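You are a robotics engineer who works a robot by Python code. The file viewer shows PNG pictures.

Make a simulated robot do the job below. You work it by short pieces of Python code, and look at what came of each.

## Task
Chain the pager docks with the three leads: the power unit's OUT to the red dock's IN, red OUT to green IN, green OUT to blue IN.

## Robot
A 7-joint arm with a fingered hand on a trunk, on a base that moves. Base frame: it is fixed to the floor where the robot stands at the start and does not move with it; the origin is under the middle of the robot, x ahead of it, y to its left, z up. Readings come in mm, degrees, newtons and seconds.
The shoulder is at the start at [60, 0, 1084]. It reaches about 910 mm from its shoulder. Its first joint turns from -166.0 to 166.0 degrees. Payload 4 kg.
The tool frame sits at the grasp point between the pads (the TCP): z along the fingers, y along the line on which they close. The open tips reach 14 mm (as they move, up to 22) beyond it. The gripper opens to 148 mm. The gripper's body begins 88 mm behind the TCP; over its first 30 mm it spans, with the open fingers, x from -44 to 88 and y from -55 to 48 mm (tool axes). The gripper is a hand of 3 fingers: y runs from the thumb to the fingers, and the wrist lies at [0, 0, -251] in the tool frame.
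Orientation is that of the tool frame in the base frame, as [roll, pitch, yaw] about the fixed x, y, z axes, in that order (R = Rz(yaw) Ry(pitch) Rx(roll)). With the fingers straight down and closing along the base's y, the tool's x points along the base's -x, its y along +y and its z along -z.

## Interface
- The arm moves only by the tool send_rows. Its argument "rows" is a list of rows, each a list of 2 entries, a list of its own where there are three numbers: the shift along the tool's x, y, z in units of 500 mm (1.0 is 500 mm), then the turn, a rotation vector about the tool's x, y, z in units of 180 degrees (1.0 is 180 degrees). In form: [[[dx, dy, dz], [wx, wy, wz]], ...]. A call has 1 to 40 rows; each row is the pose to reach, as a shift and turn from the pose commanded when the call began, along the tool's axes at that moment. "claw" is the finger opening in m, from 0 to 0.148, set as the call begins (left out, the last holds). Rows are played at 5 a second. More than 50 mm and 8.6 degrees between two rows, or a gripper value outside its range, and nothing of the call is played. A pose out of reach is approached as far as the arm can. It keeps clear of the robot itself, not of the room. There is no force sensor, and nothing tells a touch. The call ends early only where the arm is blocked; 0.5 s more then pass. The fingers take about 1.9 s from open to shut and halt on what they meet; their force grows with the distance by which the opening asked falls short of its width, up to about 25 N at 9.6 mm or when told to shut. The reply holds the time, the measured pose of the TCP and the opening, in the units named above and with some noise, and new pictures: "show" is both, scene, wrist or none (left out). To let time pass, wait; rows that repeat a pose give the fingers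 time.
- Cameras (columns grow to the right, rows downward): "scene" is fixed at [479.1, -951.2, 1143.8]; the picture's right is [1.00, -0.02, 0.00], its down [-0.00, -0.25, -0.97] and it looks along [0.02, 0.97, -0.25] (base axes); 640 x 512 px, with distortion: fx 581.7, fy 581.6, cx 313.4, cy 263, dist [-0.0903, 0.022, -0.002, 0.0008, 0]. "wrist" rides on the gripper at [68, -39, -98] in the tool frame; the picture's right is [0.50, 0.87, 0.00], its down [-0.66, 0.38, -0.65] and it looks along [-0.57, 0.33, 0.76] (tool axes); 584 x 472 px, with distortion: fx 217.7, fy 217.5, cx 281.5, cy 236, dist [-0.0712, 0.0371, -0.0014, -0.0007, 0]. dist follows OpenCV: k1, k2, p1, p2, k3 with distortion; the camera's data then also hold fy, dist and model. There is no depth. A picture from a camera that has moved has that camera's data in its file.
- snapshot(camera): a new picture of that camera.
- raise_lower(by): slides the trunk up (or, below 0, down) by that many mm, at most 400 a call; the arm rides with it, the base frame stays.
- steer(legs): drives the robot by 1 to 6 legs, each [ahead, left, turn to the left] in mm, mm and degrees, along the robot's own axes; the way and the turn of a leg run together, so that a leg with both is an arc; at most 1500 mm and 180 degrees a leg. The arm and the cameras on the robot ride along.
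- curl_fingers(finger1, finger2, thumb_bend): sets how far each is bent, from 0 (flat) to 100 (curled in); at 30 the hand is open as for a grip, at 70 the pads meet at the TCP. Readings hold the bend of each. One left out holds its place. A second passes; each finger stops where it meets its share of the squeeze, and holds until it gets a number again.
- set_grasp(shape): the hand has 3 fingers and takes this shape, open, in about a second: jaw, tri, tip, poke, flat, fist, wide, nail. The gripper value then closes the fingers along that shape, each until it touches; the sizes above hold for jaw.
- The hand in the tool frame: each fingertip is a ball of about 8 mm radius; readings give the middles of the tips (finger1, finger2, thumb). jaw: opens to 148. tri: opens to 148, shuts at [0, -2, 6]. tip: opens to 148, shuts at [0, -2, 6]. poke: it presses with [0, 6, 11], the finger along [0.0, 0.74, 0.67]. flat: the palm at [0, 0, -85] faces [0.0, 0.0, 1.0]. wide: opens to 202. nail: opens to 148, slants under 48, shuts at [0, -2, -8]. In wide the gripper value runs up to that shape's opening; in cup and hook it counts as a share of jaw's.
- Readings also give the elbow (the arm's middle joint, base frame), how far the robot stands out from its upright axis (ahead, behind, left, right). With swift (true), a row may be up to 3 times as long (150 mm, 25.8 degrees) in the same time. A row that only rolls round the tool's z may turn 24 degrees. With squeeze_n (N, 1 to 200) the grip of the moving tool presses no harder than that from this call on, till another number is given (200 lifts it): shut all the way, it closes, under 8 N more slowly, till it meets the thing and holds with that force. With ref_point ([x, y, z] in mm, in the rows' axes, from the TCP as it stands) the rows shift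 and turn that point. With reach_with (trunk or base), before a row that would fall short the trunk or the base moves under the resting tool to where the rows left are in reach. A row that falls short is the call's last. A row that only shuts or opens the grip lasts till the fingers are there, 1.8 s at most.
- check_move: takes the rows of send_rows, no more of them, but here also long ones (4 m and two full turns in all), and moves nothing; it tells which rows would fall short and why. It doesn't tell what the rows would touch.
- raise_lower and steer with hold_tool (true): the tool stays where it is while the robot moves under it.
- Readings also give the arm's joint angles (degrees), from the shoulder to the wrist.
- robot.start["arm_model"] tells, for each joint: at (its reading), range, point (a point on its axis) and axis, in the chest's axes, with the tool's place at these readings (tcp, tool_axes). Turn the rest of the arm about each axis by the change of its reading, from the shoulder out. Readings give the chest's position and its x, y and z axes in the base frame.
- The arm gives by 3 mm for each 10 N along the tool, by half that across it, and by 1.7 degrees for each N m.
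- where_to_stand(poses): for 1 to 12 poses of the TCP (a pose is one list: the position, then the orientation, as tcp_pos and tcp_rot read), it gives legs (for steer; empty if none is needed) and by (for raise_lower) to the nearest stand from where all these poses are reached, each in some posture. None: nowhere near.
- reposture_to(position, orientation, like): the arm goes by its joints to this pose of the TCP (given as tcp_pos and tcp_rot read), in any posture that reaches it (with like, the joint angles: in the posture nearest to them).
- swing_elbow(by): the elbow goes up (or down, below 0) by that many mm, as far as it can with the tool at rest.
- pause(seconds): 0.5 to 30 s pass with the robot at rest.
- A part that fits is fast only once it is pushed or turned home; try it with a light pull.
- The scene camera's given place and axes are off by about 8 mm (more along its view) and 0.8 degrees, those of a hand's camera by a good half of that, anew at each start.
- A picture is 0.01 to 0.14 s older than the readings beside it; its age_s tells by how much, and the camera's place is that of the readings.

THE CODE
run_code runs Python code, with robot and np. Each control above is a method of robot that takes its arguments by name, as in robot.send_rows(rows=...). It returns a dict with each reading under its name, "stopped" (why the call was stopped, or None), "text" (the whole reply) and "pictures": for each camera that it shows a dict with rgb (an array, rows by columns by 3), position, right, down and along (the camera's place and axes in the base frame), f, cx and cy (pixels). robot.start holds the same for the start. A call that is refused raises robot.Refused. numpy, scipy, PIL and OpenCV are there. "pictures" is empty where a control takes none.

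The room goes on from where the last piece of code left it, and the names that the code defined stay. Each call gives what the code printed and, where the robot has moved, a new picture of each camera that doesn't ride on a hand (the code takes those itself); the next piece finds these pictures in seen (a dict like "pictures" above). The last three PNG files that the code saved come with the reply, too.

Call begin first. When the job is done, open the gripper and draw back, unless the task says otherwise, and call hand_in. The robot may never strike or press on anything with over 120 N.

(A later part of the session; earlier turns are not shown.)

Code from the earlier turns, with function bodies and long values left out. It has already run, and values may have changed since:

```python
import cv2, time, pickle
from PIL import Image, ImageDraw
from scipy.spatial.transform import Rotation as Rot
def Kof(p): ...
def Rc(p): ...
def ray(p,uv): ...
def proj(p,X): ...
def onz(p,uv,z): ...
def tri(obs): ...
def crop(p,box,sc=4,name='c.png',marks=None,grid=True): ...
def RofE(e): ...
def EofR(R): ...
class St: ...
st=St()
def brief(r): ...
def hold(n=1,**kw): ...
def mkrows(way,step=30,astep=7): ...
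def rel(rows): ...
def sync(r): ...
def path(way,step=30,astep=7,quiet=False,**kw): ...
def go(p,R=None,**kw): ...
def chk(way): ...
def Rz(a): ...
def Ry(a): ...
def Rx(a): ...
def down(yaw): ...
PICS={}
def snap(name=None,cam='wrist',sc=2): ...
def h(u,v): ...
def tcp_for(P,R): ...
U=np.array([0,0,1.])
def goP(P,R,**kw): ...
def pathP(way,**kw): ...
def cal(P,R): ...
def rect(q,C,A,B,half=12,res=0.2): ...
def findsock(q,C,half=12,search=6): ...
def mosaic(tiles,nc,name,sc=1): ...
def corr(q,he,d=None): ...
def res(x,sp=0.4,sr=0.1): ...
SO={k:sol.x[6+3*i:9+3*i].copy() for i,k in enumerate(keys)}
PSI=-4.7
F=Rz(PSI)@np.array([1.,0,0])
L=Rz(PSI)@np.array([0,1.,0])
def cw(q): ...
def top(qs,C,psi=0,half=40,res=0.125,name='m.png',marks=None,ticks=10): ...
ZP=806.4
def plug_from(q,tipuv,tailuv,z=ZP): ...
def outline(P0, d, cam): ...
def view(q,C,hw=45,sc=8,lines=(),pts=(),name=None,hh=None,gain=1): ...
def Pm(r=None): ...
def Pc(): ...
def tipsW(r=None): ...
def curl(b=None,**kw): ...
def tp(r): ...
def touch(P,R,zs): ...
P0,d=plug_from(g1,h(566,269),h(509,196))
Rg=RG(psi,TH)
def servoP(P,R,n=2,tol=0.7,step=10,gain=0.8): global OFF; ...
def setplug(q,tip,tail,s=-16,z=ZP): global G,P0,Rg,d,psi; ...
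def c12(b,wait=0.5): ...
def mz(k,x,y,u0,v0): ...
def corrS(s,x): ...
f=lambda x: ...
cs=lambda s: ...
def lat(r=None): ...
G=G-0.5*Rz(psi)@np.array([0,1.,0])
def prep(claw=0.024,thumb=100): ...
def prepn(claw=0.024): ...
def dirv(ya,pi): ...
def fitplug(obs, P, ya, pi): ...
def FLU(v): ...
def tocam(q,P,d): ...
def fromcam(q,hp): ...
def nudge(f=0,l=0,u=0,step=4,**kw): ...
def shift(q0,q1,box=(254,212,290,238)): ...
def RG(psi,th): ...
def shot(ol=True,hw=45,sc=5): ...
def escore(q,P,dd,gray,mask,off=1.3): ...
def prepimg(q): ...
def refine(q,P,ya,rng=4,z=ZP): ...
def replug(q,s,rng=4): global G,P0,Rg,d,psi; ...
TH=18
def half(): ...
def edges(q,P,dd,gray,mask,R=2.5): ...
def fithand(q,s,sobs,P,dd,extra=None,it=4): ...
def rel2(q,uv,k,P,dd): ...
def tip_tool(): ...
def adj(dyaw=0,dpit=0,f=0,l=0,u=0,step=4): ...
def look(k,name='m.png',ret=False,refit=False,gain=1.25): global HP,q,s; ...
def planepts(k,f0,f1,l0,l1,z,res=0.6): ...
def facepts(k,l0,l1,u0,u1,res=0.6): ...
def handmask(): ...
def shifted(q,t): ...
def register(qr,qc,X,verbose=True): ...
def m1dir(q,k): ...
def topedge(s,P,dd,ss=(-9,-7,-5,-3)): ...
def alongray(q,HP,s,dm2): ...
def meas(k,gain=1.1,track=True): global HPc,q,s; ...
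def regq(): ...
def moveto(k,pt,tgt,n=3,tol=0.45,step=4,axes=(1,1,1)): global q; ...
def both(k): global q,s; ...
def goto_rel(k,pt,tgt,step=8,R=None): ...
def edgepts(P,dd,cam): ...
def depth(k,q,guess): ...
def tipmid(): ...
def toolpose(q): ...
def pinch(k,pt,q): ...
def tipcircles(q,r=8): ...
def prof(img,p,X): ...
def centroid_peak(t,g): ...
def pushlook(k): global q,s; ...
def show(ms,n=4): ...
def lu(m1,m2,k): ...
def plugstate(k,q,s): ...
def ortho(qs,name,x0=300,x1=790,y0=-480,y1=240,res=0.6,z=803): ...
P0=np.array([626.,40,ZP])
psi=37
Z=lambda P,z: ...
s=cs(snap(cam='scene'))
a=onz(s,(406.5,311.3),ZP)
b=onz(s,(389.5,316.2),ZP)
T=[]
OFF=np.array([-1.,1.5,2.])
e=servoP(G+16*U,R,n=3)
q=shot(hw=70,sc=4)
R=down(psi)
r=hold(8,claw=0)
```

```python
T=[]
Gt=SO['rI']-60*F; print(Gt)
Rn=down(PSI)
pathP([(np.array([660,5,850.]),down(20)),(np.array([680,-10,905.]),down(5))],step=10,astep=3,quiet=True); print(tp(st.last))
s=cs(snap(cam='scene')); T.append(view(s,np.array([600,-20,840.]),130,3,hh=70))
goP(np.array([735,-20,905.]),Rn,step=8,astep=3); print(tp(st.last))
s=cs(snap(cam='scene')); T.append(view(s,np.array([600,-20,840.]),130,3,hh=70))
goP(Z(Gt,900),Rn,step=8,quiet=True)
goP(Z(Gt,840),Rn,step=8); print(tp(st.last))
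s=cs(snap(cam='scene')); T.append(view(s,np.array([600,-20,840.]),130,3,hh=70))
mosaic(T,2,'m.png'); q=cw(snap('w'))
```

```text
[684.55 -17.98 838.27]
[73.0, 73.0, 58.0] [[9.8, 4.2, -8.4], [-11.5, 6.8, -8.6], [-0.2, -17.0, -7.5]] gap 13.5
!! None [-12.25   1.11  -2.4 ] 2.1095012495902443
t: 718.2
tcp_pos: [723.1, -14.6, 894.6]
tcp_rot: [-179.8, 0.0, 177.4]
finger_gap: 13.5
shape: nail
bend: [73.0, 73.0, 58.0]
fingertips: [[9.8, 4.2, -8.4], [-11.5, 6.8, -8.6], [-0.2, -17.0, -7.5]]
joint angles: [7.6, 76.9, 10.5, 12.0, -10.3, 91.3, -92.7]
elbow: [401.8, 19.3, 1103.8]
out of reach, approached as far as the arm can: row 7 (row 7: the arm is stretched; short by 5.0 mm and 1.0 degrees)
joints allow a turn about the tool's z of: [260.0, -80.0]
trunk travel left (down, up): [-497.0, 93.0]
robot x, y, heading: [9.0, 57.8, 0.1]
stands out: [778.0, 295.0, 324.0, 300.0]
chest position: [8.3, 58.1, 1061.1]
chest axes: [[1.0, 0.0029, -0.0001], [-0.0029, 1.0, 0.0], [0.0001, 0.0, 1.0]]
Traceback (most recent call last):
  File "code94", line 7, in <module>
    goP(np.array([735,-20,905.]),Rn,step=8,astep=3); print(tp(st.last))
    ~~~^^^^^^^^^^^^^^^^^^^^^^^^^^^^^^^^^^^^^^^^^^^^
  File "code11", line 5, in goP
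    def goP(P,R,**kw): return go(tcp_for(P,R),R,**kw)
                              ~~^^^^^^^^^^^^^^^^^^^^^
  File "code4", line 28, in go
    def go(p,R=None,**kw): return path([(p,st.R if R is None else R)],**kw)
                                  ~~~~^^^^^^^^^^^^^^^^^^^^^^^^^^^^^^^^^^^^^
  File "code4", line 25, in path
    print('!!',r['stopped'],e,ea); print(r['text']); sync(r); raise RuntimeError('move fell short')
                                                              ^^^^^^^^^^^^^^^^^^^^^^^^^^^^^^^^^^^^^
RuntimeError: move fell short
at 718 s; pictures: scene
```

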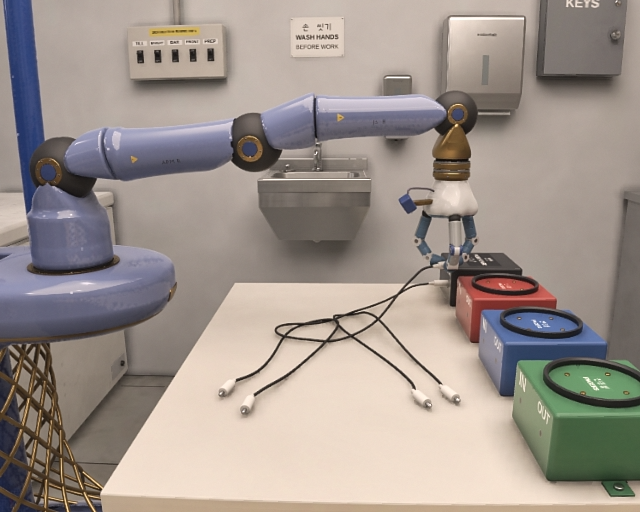

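```python
T=[]
Gt=SO['rI']-62*F
goP(Z(Gt,900),Rn,step=8,astep=3)
goP(Z(Gt,840),Rn,step=8); print(tp(st.last))
s=cs(snap(cam='scene')); T.append(view(s,np.array([600,-20,840.]),130,4,hh=70))
mosaic(T,1,'m.png'); q=cw(snap('w'))
```

```text
at [682.2, -12.0, 892.7] [179.9, 0.0, 175.5] err [-0.71  1.53  0.7 ] 0.22 gap 13.5 J [11.9, 56.6, 11.4, 53.3, -9.9, 70.8, -87.5]
at [683.7, -13.3, 832.4] [179.9, -0.1, 175.5] err [0.79 0.23 0.4 ] 0.24 gap 13.5 J [11.8, 61.2, 10.9, 55.2, -10.5, 64.5, -87.1]
[73.0, 73.0, 58.0] [[9.8, 4.2, -8.4], [-11.5, 6.8, -8.6], [-0.2, -17.6, -9.0]] gap 13.5
at 722 s; pictures: scene, m.png, w.png
```

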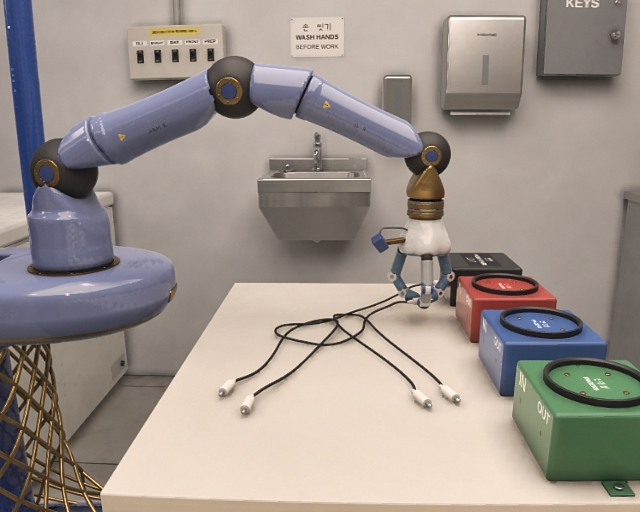

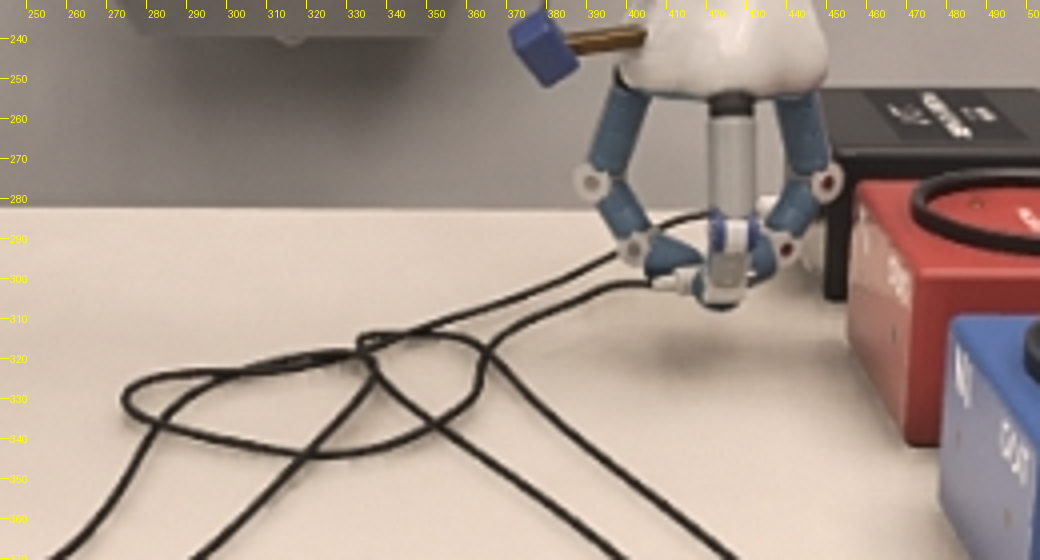

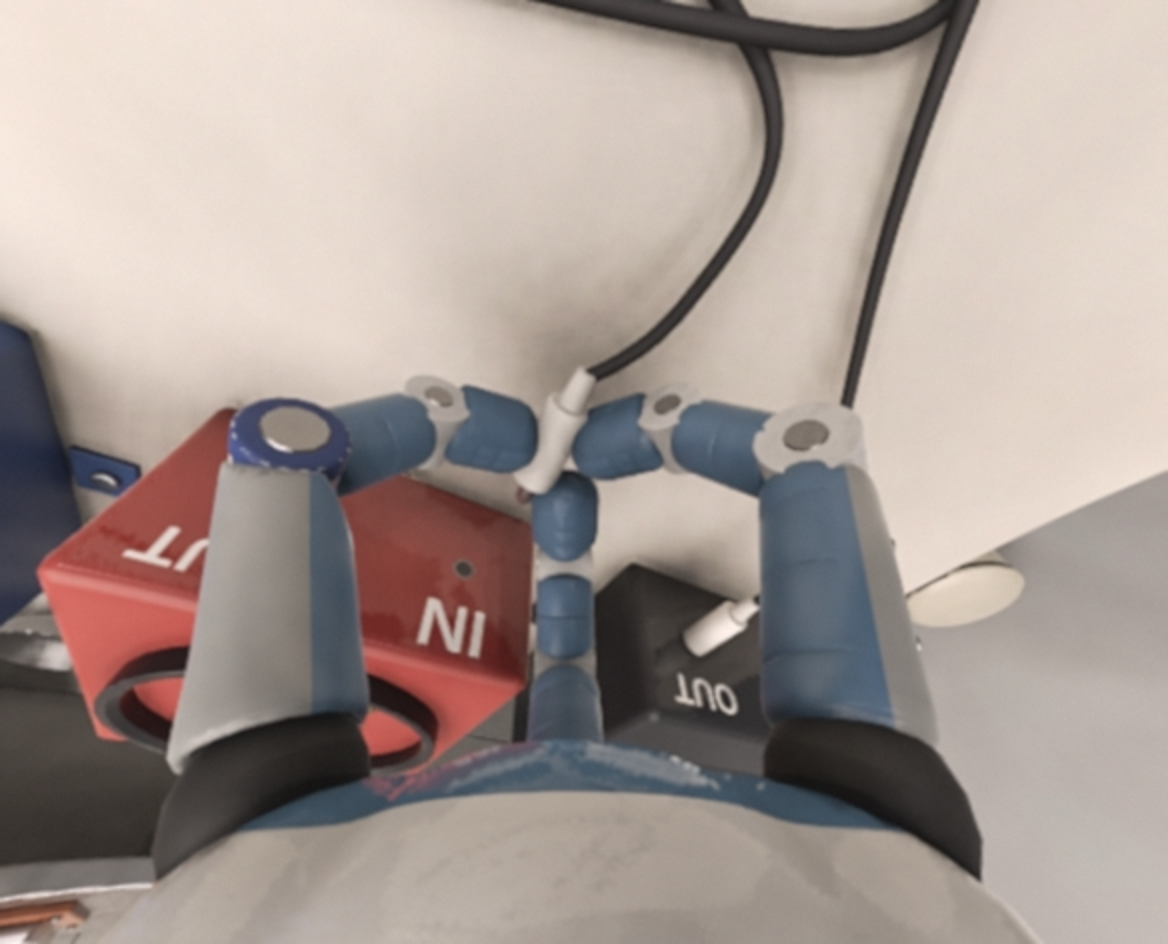

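```python
T=[]
Rn=down(PSI+1)
goP(Z(Gt+2*F,820),Rn,step=6,quiet=True); print(Pm(),tipsW()[:,2])
goP(Z(Gt+2*F,809.5),Rn,step=3,quiet=True); print(Pm(),tipsW()[:,2]); shot(False,hw=70,sc=4)
r=hold(6,claw=0.030); print(tp(r)); shot(False,hw=70,sc=4)
goP(Z(Gt,850),Rn,step=8,quiet=True); q=shot(False,hw=70,sc=4)
mosaic(T,3,'m.png'); q=cw(snap('w'))
```

```text
[686.51 -18.   821.29] [821.72 821.89 822.27]
[685.91 -17.7  810.09] [810.52 810.69 811.07]
[67.0, 67.0, 55.0] [[20.0, 11.9, -7.9], [-20.0, 11.9, -8.2], [-0.1, -24.2, -7.4]] gap 29.7
at 728 s; pictures: scene, m.png, w.png
```

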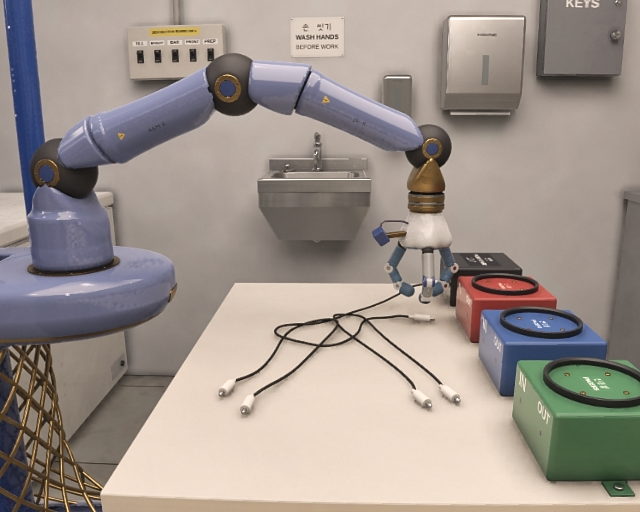

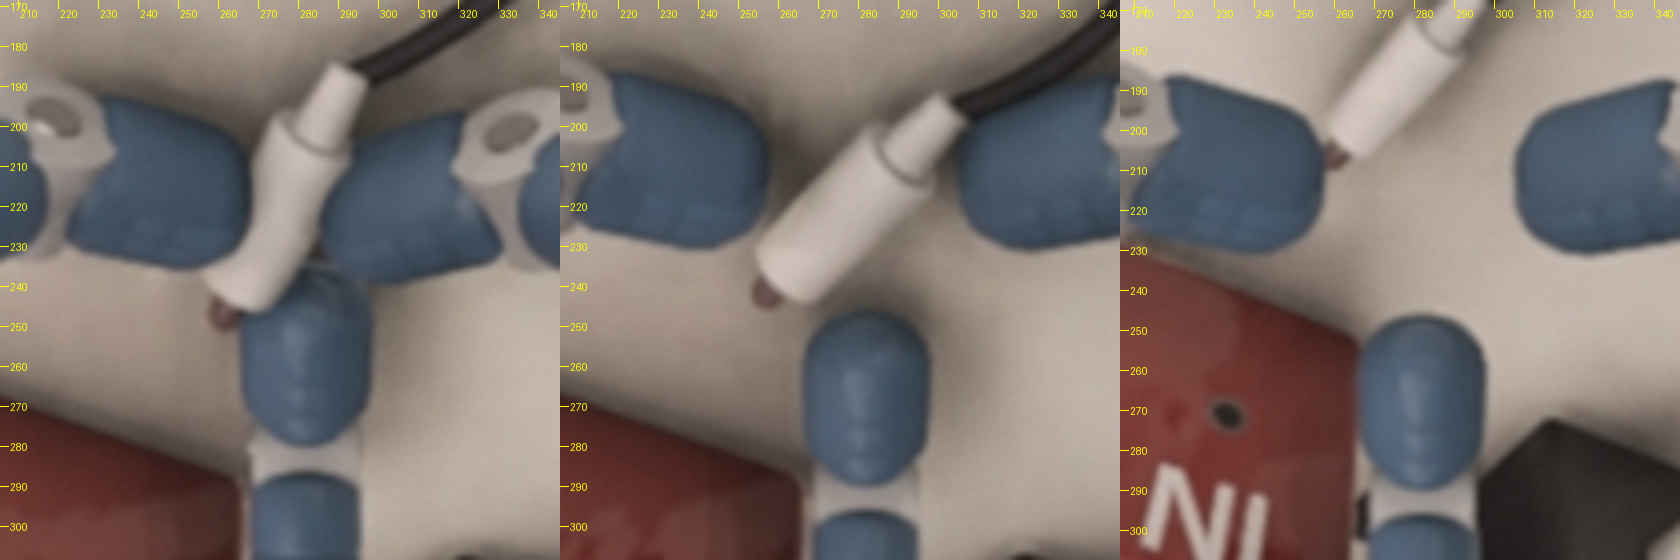

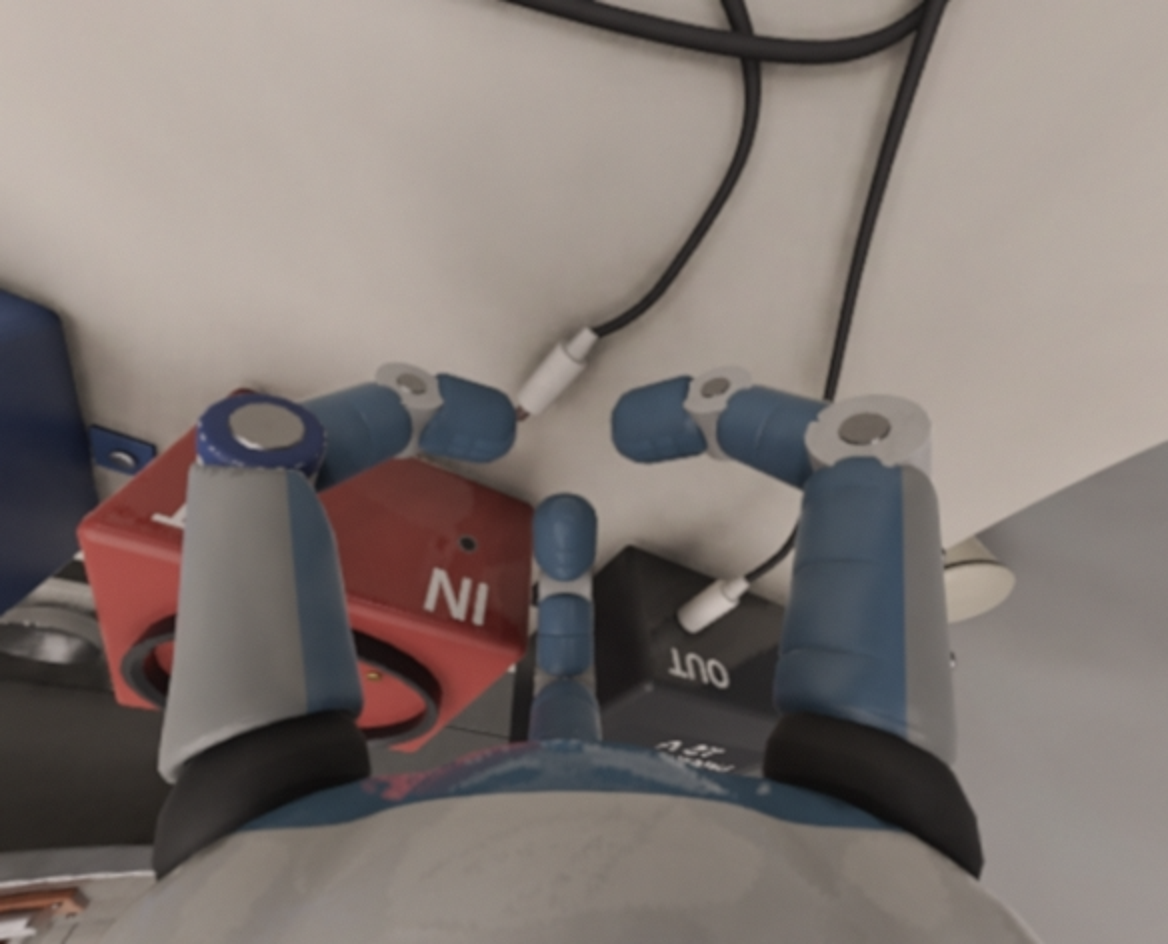

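```python
setplug(q,h(521,414),h(592,333),-19); replug(q,-19,4); print(FLU(P0-SO['rI']))
goP(np.array([600,-10,950.]),Rn,step=25)
prepn(0.027)
PT=np.array([0,7,-4.5])
R=RG(psi,TH); p=tcp_for(np.array([620,-10,940.]),R)
r=robot.reposture_to(position=list(p),orientation=list(EofR(R)),like=[-20,50,-40,95,55,40,140]); sync(r); brief(r); print(r['elbow'],r["joints allow a turn about the tool's z of"])
chk([(tcp_for(G+40*U,R),R),(tcp_for(G,R),R),(tcp_for(SO['rI']-15*F,RG(PSI,TH)),RG(PSI,TH))])
```

```text
len 40.82090334091474
plug [695.9 -19.2 806.4] -12.7
refine: moved [ 0.97 -0.52  0.  ] dyaw 0.6 score 23.6
plug [696.86 -19.72 806.4 ] -12.1
[-47.59  -0.73 -31.87]
at [601.3, -5.1, 942.2] [179.9, 0.0, 175.9] err [1.02 0.61 0.2 ] 0.41 gap 29.6 J [15.5, 37.3, 13.0, 80.4, -8.7, 63.2, -86.9]
nail [68.0, 68.0, 56.0] [[18.8, 11.0, -7.8], [-19.1, 11.2, -8.0], [-0.5, -22.7, -8.3]] gap 27.9
prep [68.0, 68.0, 100.0] [[18.8, 11.0, -7.8], [-19.1, 11.2, -8.0], [-0.4, 29.4, -38.1]] gap 24.8
t 742.9 pos [628.3, -12.0, 936.5] rot [-162.2, 0.1, -102.2] gap 24.8 stop None J [-29.9, 41.4, -53.1, 95.1, 45.7, 46.2, 153.0]
Traceback (most recent call last):
  File "code97", line 7, in <module>
    r=robot.reposture_to(position=list(p),orientation=list(EofR(R)),like=[-20,50,-40,95,55,40,140]); sync(r); brief(r); print(r['elbow'],r["joints allow a turn about the tool's z of"])
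                                                                                                                                         ~^^^^^^^^^^^^^^^^^^^^^^^^^^^^^^^^^^^^^^^^^^^^^
KeyError: "joints allow a turn about the tool's z of"
at 743 s; pictures: scene
```

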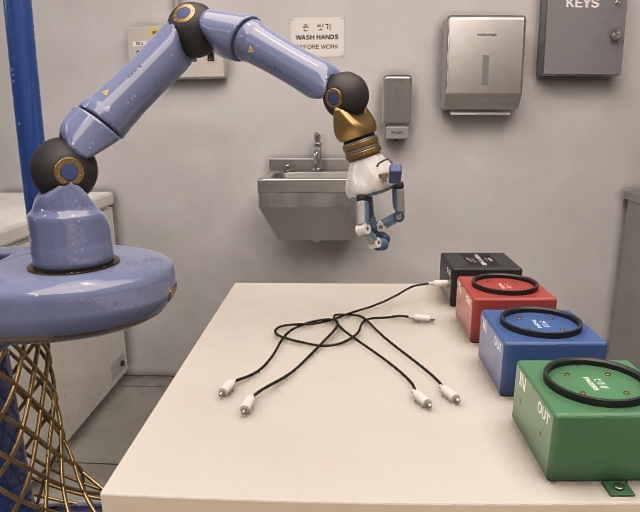

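```python
chk([(tcp_for(G+40*U,R),R),(tcp_for(G,R),R),(tcp_for(SO['rI']-15*F,RG(PSI,TH)),RG(PSI,TH))])
T=[]; OFF=np.zeros(3)
goP(G+70*U-10*F,Rg,step=20)
q=cw(snap('w')); replug(q,-19,3); T.append(view(q,P0-10*d,60,5,outline(P0,d,q['position']),pts=[SO['rI']]))
e=servoP(G+18*U,Rg,n=3); print(e,OFF,st.last['joint angles'],tipsW())
q=cw(snap()); replug(q,-19,2); T.append(view(q,P0-10*d,60,5,outline(P0,d,q['position'])))
mosaic(T,2,'m.png')
```

```text
every row is in reach
fingertips at the last pose, as now bent (base frame): [[723.0, -40.0, 842.0], [726.0, -2.0, 842.0], [698.0, -19.0, 865.0]]
at [674.8, -16.0, 876.6] [-161.9, 0.0, -102.0] err [-1.39  0.6   2.32] 0.18 gap 24.7 J [-22.6, 52.3, -46.8, 85.2, 50.8, 44.3, 152.6]
refine: moved [-0.87  2.13  0.  ] dyaw -0.1 score 27.2
plug [695.99 -17.59 806.4 ] -12.2
[-1.8  -1.15 -2.01] [-1.13 -1.21 -2.55] [-19.9, 57.9, -42.6, 83.5, 54.3, 39.5, 150.7] [[666.99 -32.11 824.27]
 [674.62   5.01 824.4 ]
 [644.62  -7.73 847.31]]
refine: moved [-0.53 -0.84  0.  ] dyaw -1.6 score 24.4
plug [695.46 -18.43 806.4 ] -13.8
at 747 s; pictures: scene, w.png, m.png
```

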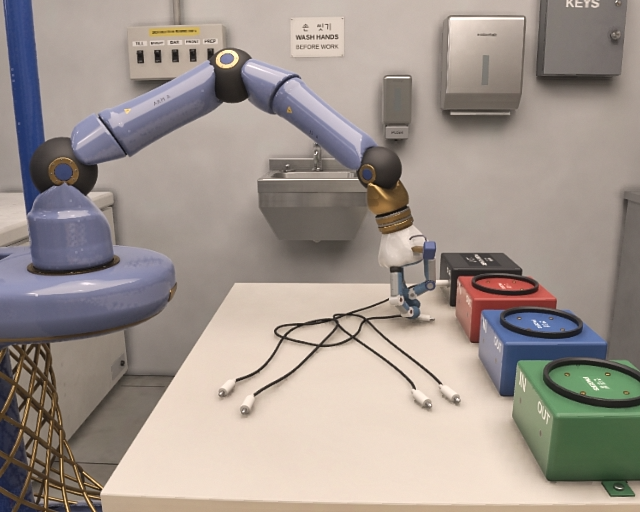

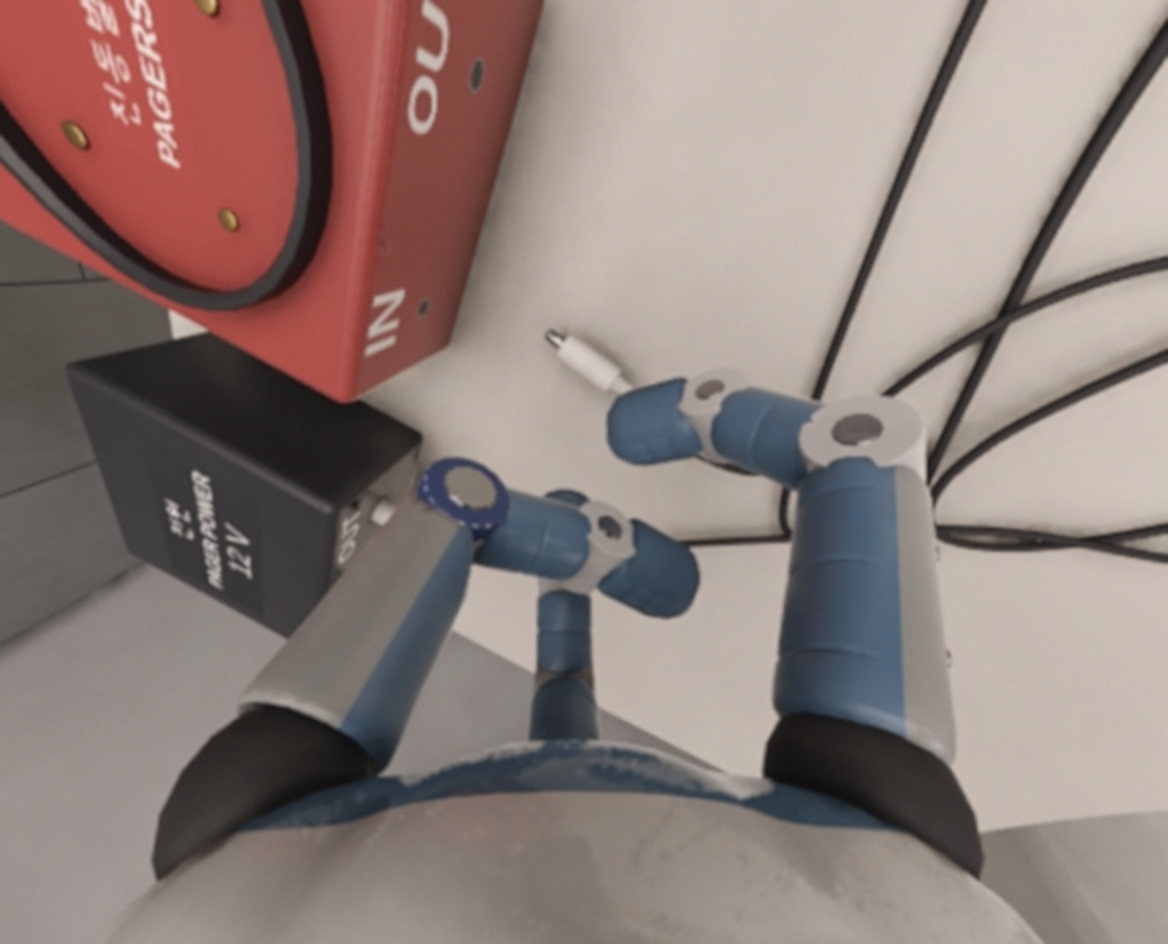

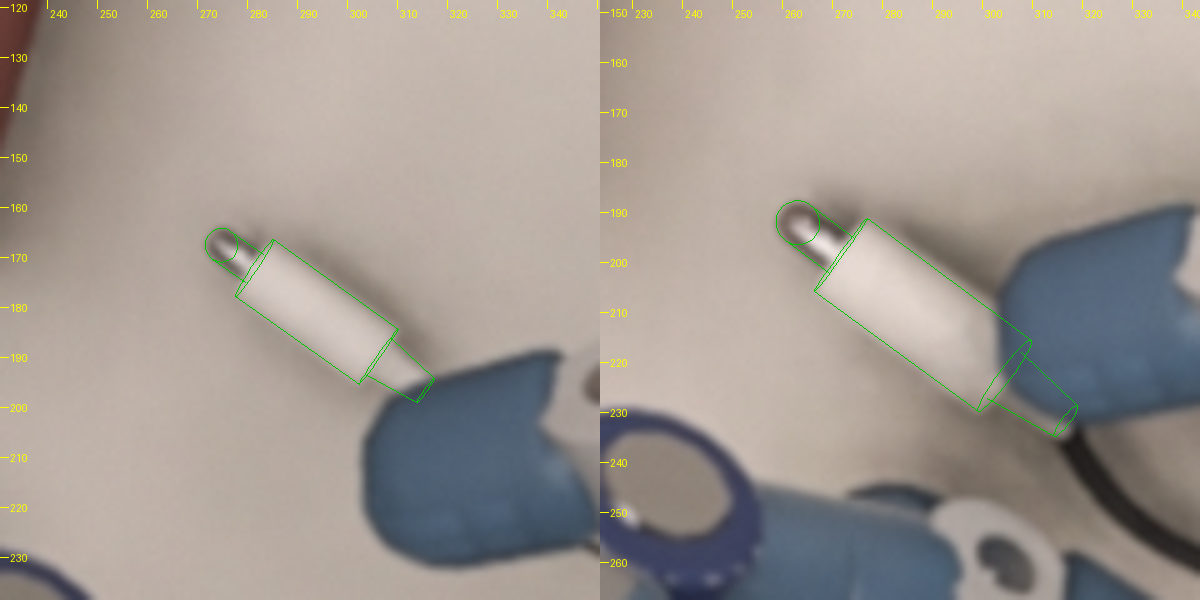

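```python
def centre(dz,n=3,tol=0.6,s_=-19):
    global OFF
    for i in range(n):
        hold(1); q=cw(snap())
        import io,contextlib
        with contextlib.redirect_stdout(io.StringIO()): replug(q,s_,2)
        p,R=toolpose(q); e=G+dz*U-(p+R@PT); print('  err',e,'psi %.1f'%psi)
        if np.abs(e).max()<tol: break
        go(st.p+st.R@PT+e*0.8-Rg@PT,Rg,quiet=True,step=5)
    return q
T=[]
q=centre(12)
go(st.p-9.4*U,quiet=True,step=3); hold(1,squeeze_n=7.9); print(Pm()-G,tipsW()[:,2]); shot()
c12(86,1.0); shot(); print(lat())
go(st.p+1.4*U,quiet=True); c12(90); shot(); print(lat())
go(st.p+2*U,quiet=True); c12(90); shot(); print(lat())
go(st.p+8*U,quiet=True,step=2); shot(); print(lat())
s=cs(snap(cam='scene')); T.append(view(s,P0-13*d,25,9))
mosaic(T,3,'m.png')
```

```text
err [ 2.41 -2.57 -4.88] psi -14.3
  err [-0.28 -0.51  0.13] psi -14.2
[ 2.31 -0.81  3.  ] [811.3  811.42 834.38]
c 86 [71.0, 71.0, 100.0] [[12.4, 5.7, -5.1], [-11.8, 6.5, -3.8]] [810.38 808.89]
half 12.1 lat -1.3 -0.3 z -5.1 -3.8
c 90 [71.0, 70.0, 100.0] [[11.6, 4.3, -1.9], [-12.0, 6.6, -1.7]] [810.06 809.15]
half 11.8 lat -2.1 -0.3 z -1.9 -1.7
c 90 [71.0, 70.0, 100.0] [[11.1, 3.5, -3.8], [-13.2, 6.3, -0.8]] [813.32 809.6 ]
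half 12.1 lat -2.5 -1.1 z -3.8 -0.8
half 12.1 lat -2.5 -1.1 z -3.8 -0.8
at 757 s; pictures: scene, m.png
```

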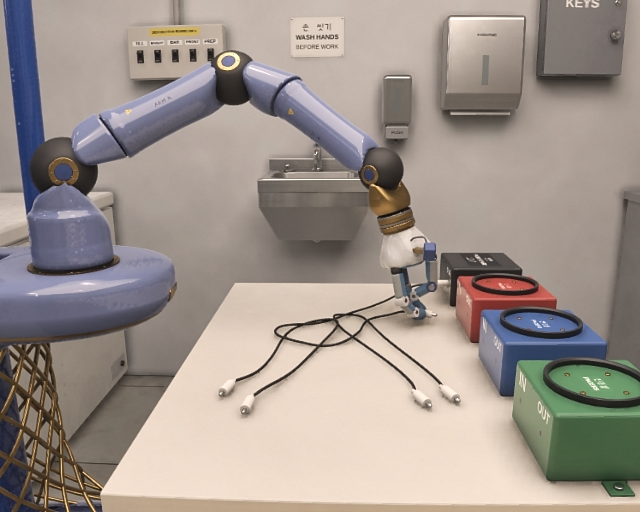

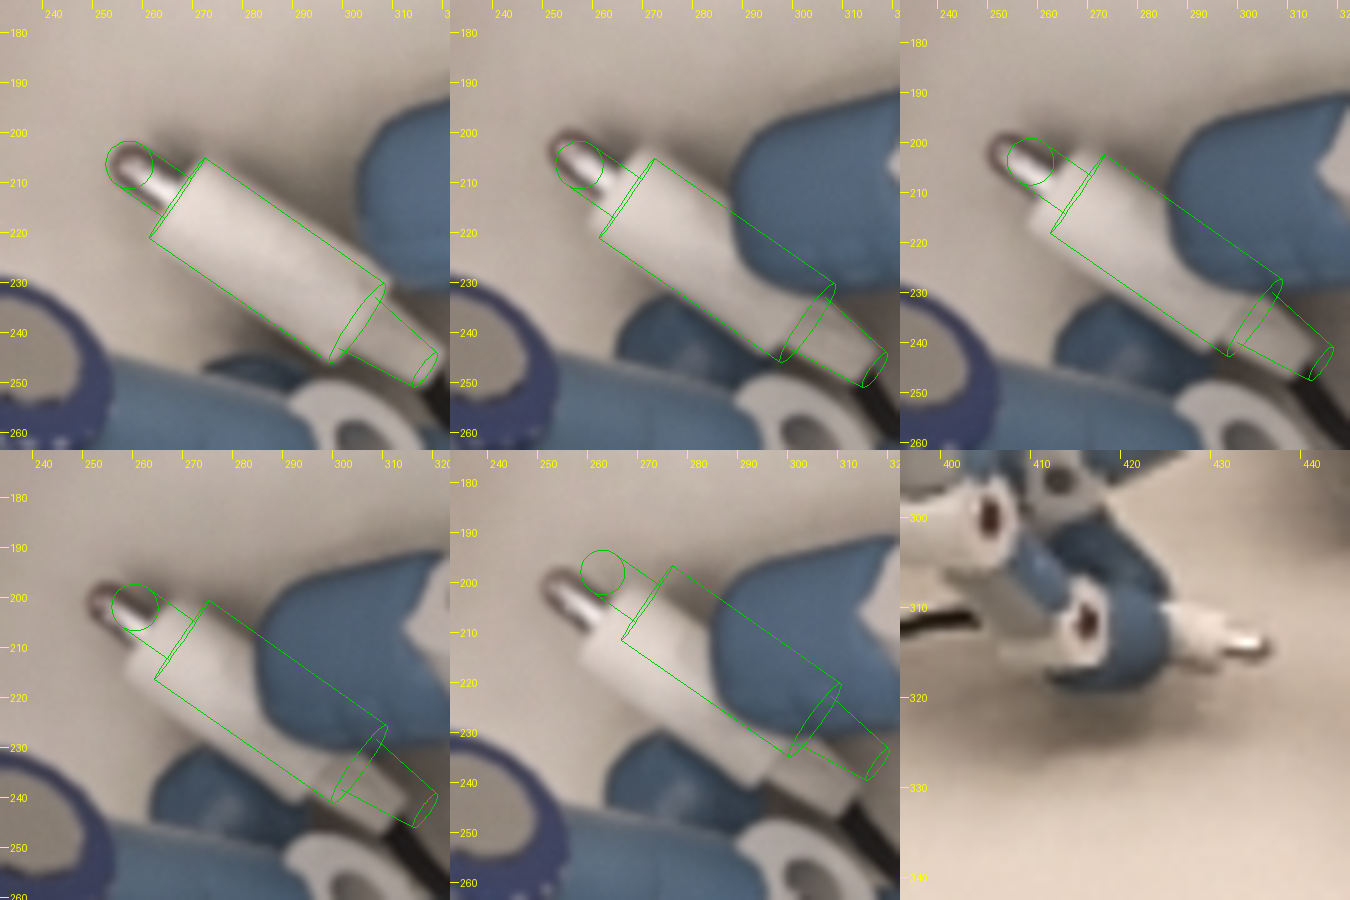

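```python
k='rI'; PT=np.array([0,5.2,-2.])
R=RG(PSI,TH)
pathP([(SO[k]-(22+9.5+20)*F,R)],step=2.5,astep=1,quiet=False); hold(2); print(lat())
q=cw(snap()); s=cs(snap(cam='scene'))
mosaic([view(q,SO[k]-25*F,56,8,pts=[SO[k]]),view(s,SO[k]-30*F,32,14,pts=[SO[k]])],2,'m.png')
print(proj(q,SO[k]),proj(s,SO[k]))
```

```text
at [699.3, -17.8, 839.9] [-162.1, -0.2, -95.0] err [0.73 1.33 1.92] 0.37 gap 31.3 J [-16.9, 57.4, -41.4, 78.6, 52.0, 43.5, 145.6]
half 12.1 lat -2.5 -1.1 z -3.8 -0.8
[215.81 176.36] [458.84 300.71]
at 760 s; pictures: scene, m.png
```

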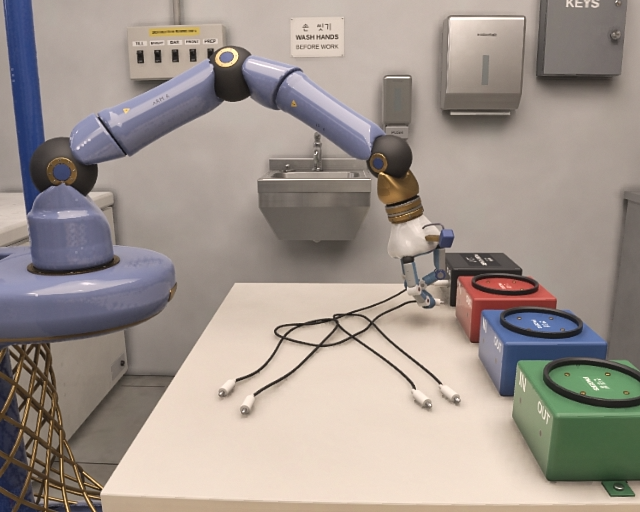

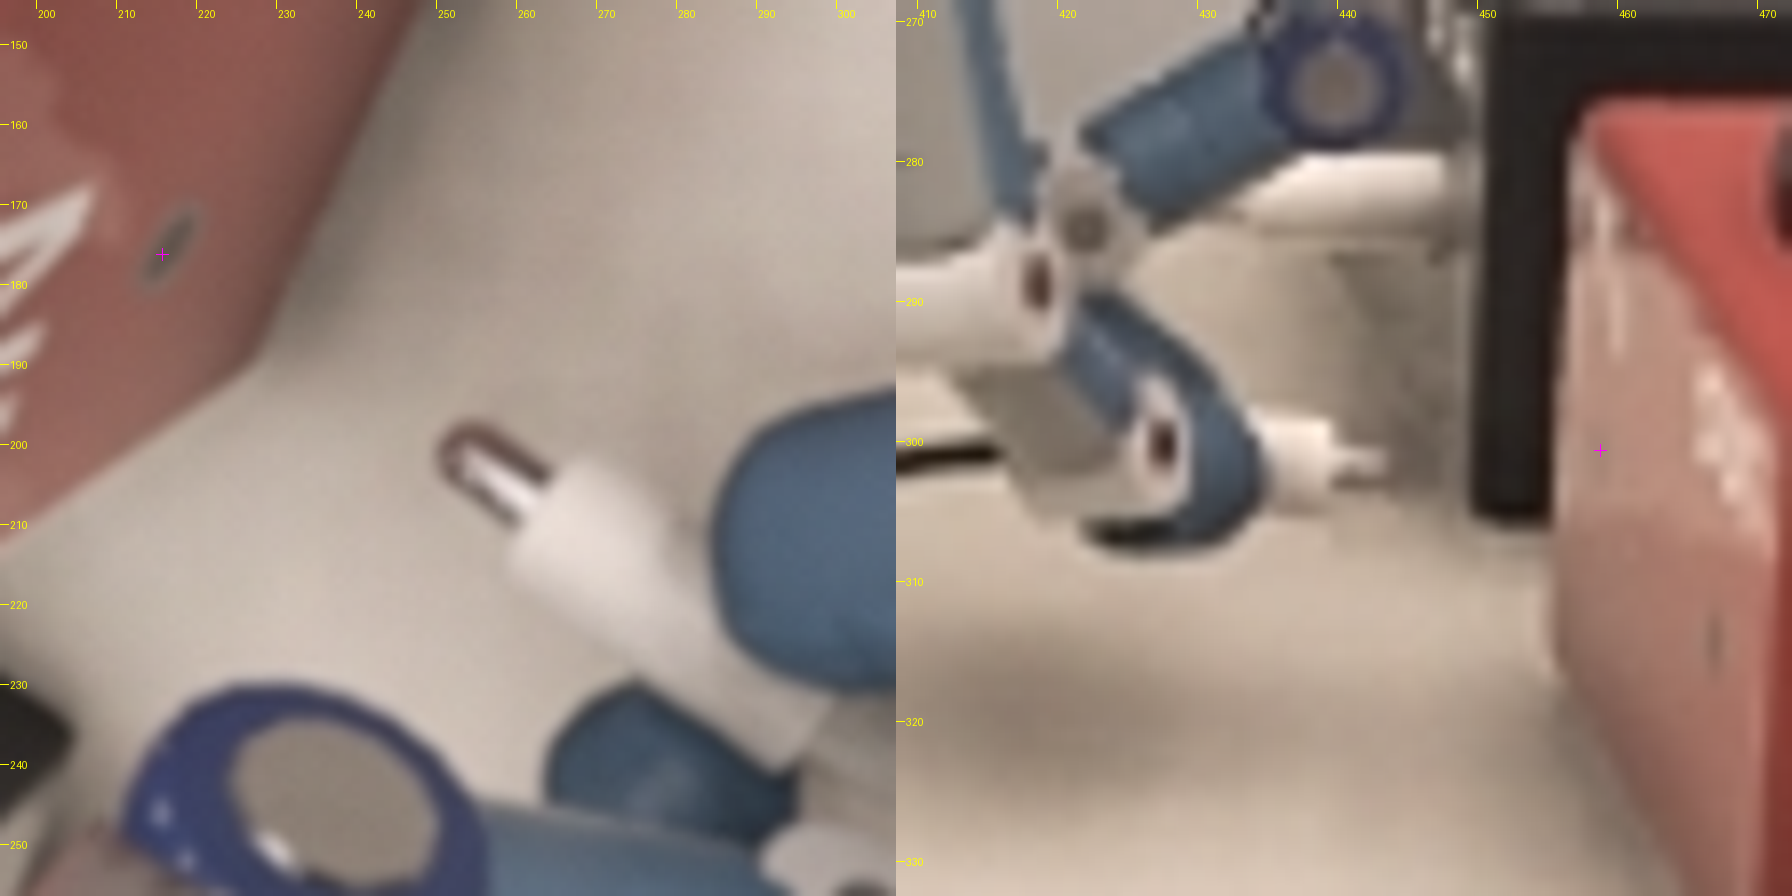

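```python
def avg(cam,n=6):
    qs=[snap(cam=cam) for i in range(n)]; q=dict(qs[-1]); q['rgb']=np.mean([a['rgb'].astype(float) for a in qs],0).round().astype(np.uint8)
    if cam=='wrist':
        q['position']=np.mean([a['position'] for a in qs],0); q['tp']=np.mean([a['tp'] for a in qs],0)
        Rm=Rot.from_matrix([Rc(a) for a in qs]).mean().as_matrix(); q['right'],q['down'],q['along']=Rm.T
        return cw(q)
    return cs(q)
q=avg('wrist',4); s=avg('scene',6)
def stretch(a): 
    a=a.astype(float); lo,hi=np.percentile(a,1),np.percentile(a,99); return np.clip((a-lo)/(hi-lo)*255,0,255).astype(np.uint8)
tt=np.linspace(0,2*np.pi,41)
ring=lambda k,r: SO[k]+r*(np.cos(tt)[:,None]*L+np.sin(tt)[:,None]*U)
Image.fromarray(q['rgb']).resize((1168,944),Image.BICUBIC).save('w.png')
uv,sc_,im=findsock(q,SO[k]); print(uv,sc_,proj(q,SO[k]))
mosaic([view(q,SO[k],12,25,[ring(k,4.5)],pts=[SO[k]],gain=1.3),view(s,SO[k],6,50,[ring(k,4.5)],pts=[SO[k]],gain=1.2),view(s,SO['rO'],6,50,[ring('rO',4.5)],pts=[SO['rO']],gain=1.2)],3,'m.png')
print(s['rgb'][294:307,455:463,0])
```

```text
[216.68 175.59] 13.208489 [215.81 176.36]
[[ 43 105 185 182 180 192 184 183]
 [ 44 113 184 181 180 182 183 185]
 [ 48 136 182 181 182 183 183 186]
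 [ 48 143 178 181 181 183 184 184]
 [ 46 138 175 179 179 182 183 184]
 [ 47 147 176 174 172 180 183 185]
 [ 48 155 179 170 169 180 182 184]
 [ 49 163 178 170 169 178 181 184]
 [ 48 165 178 172 170 179 180 183]
 [ 49 174 179 174 172 180 180 185]
 [ 51 174 174 174 180 182 182 185]
 [ 60 166 167 172 173 173 174 178]
 [ 90 155 160 164 164 165 166 169]]
at 760 s; pictures: w.png, m.png
```

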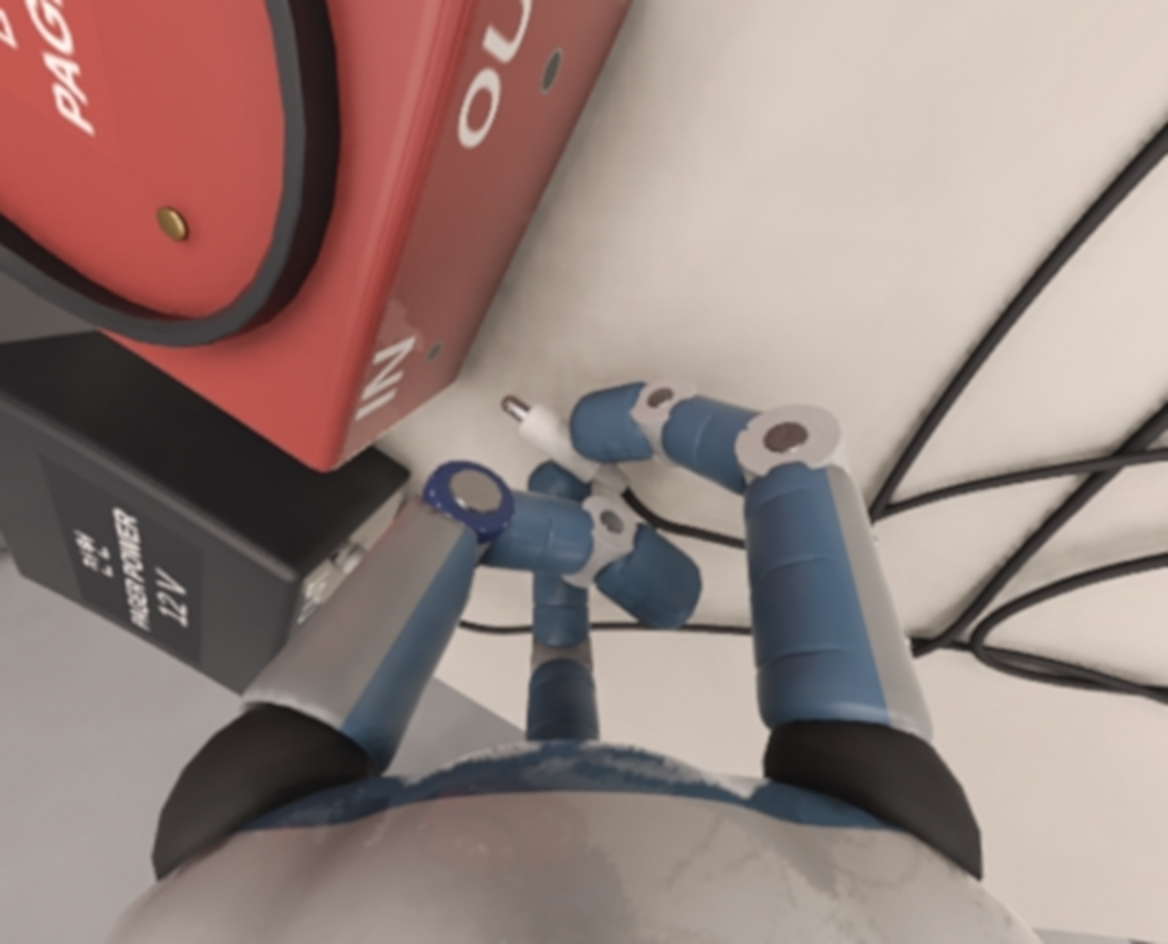

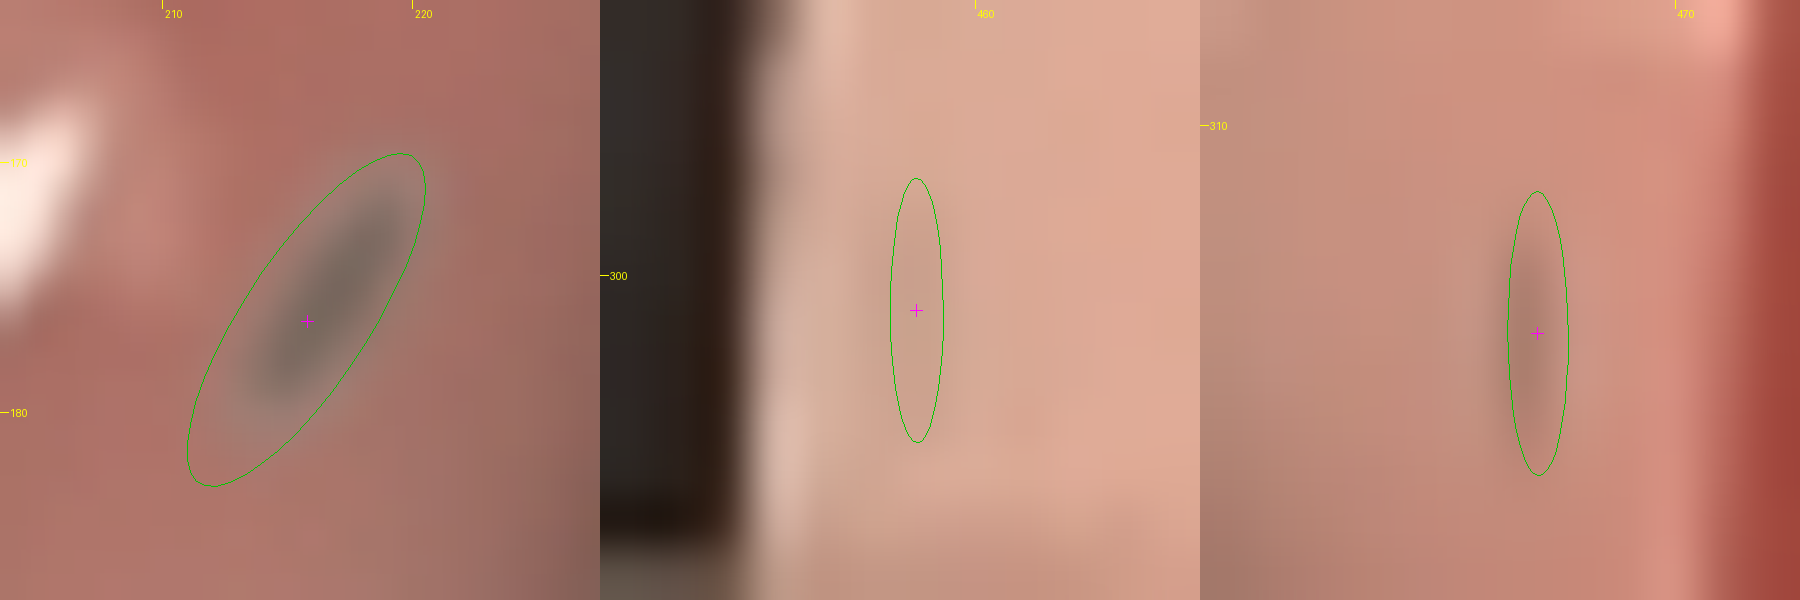

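```python
def anchor(q,k,uv):
    o,r_=ray(q,uv); Xs=o+r_*((SO[k]-o)@r_); print('anchor shift',FLU(SO[k]-Xs)); return shifted(q,SO[k]-Xs)
qr=anchor(q,k,(216.6,175.6))
qh=cw(PICS['w']); uv,sc_,im=findsock(qh,SO[k]); print(uv,sc_,proj(qh,SO[k])); qh=anchor(qh,k,uv)
for qq in(qr,qh):
    uv,sc_,im=findsock(qq,SO['rO']); print('rO',uv,proj(qq,SO['rO']),FLU(qq['position']-SO[k]))
tiles=[]
for z in (36,43):
    for qq in(qr,qh):
        im,g=rect(qq,SO[k]+40*F-15*L+z*U,-L,-F,55,0.2); im=im.copy(); n=len(g)//2
        for a in range(-50,51,10):
            for b in range(-50,51,10): cv2.circle(im,(n+a*5,n+b*5),2 if a or b else 5,(0,255,255),-1)
        tiles.append(im)
mosaic(tiles,2,'m.png')
```

```text
anchor shift [0.13 0.51 0.36]
[211.27 153.62] 19.390373 [211.98 151.25]
anchor shift [ 0.2  -1.63 -0.66]
rO [275.14  35.36] [274.91  35.62] [-40.8  -66.62 109.76]
rO [237.97  37.23] [237.5   37.27] [-73.78 -67.84 145.85]
at 760 s; pictures: m.png
```

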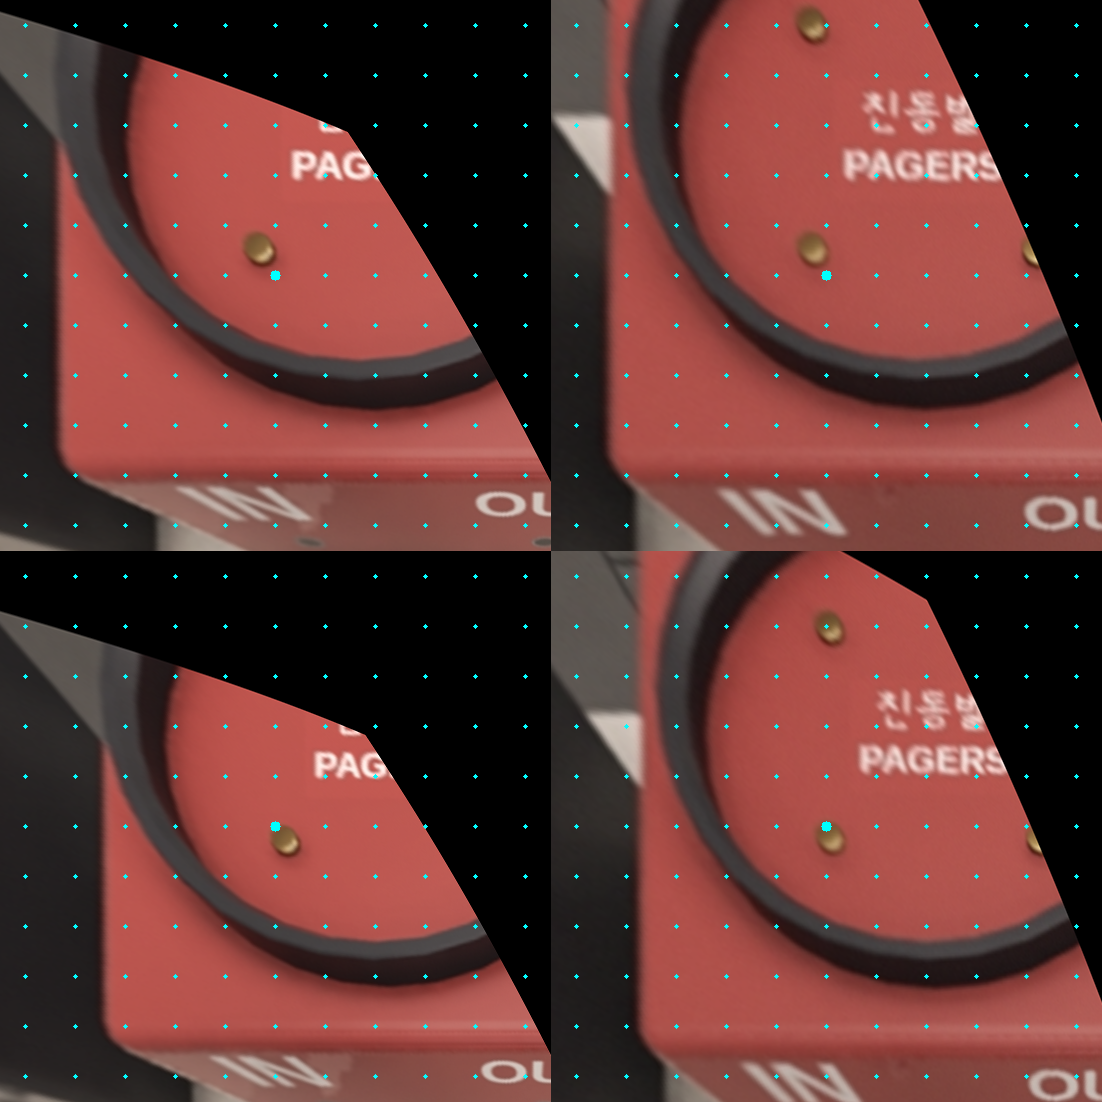

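```python
def dockpts(k,res=0.7):
    lc=-35 if k[1]=='I' else 35; C=SO[k]+65*F+lc*L
    ff,ll=np.meshgrid(np.arange(-60,40,res),np.arange(-60,60,res)); ff=ff.ravel(); ll=ll.ravel(); r=np.hypot(ff,ll)
    cam=np.array([-95,-66-lc]); cs_=(ff*cam[0]+ll*cam[1])/(r+1e-6)/np.linalg.norm(cam)
    P=lambda m,z: C+ff[m][:,None]*F+ll[m][:,None]*L+z*U
    return np.vstack([P(r<38,36),P((r>45.5)&(r<52.5)&(cs_>0.2),43),P((r>50.5)&(r<56)&(cs_>0.75),36)])
XP=dockpts(k); print(len(XP))
x=register(qr,qh,XP)
P,dd,ya,pi=fitplug([(qr,6.75,(254.7,201.8),.5),(qr,0,(263.5,207.8),.7),(qr,-26,(296.5,233.5),1.5),(s,0,(439.6,300.9),.4),(s,6.75,(442.3,301.3),.5)],SO[k]-30*F,PSI,0)
Ph,dh=fithand(qr,s,[(0,(439.6,300.9),(.4,.25)),(6.75,(442.3,301.3),(.6,.35))],P,dd)
HP=tocam(qr,Ph,dh); HPc=HP
print(FLU(Ph+9.5*dh-SO[k]),topedge(s,Ph,dh))
mosaic([view(qr,Ph-5*dh,40,10,outline(Ph,dh,qr['position'])),view(s,Ph,16,25,outline(Ph,dh,s['position']))],2,'m.png')
```

```text
12035
   reg n 4842 t [ 0.07  0.32 -0.14] ncc 0.888
fit [711.56 -18.95 836.7  -12.76   8.01] sd [0.24 0.53 0.69 3.37 4.8 ] res [-0.17 -0.47  0.4   1.    0.26  0.08 -0.85  0.84  1.94 -0.79]
fit [711.53 -18.87 837.32] yaw-PSI -0.0 pitch -8.0 n=22 rms 0.31 tipsmid-face [-17.53   1.05   3.25]
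[-23.64   1.32  -2.28] [-1.31 -2.02 -1.75 -1.68]
at 760 s; pictures: m.png
```

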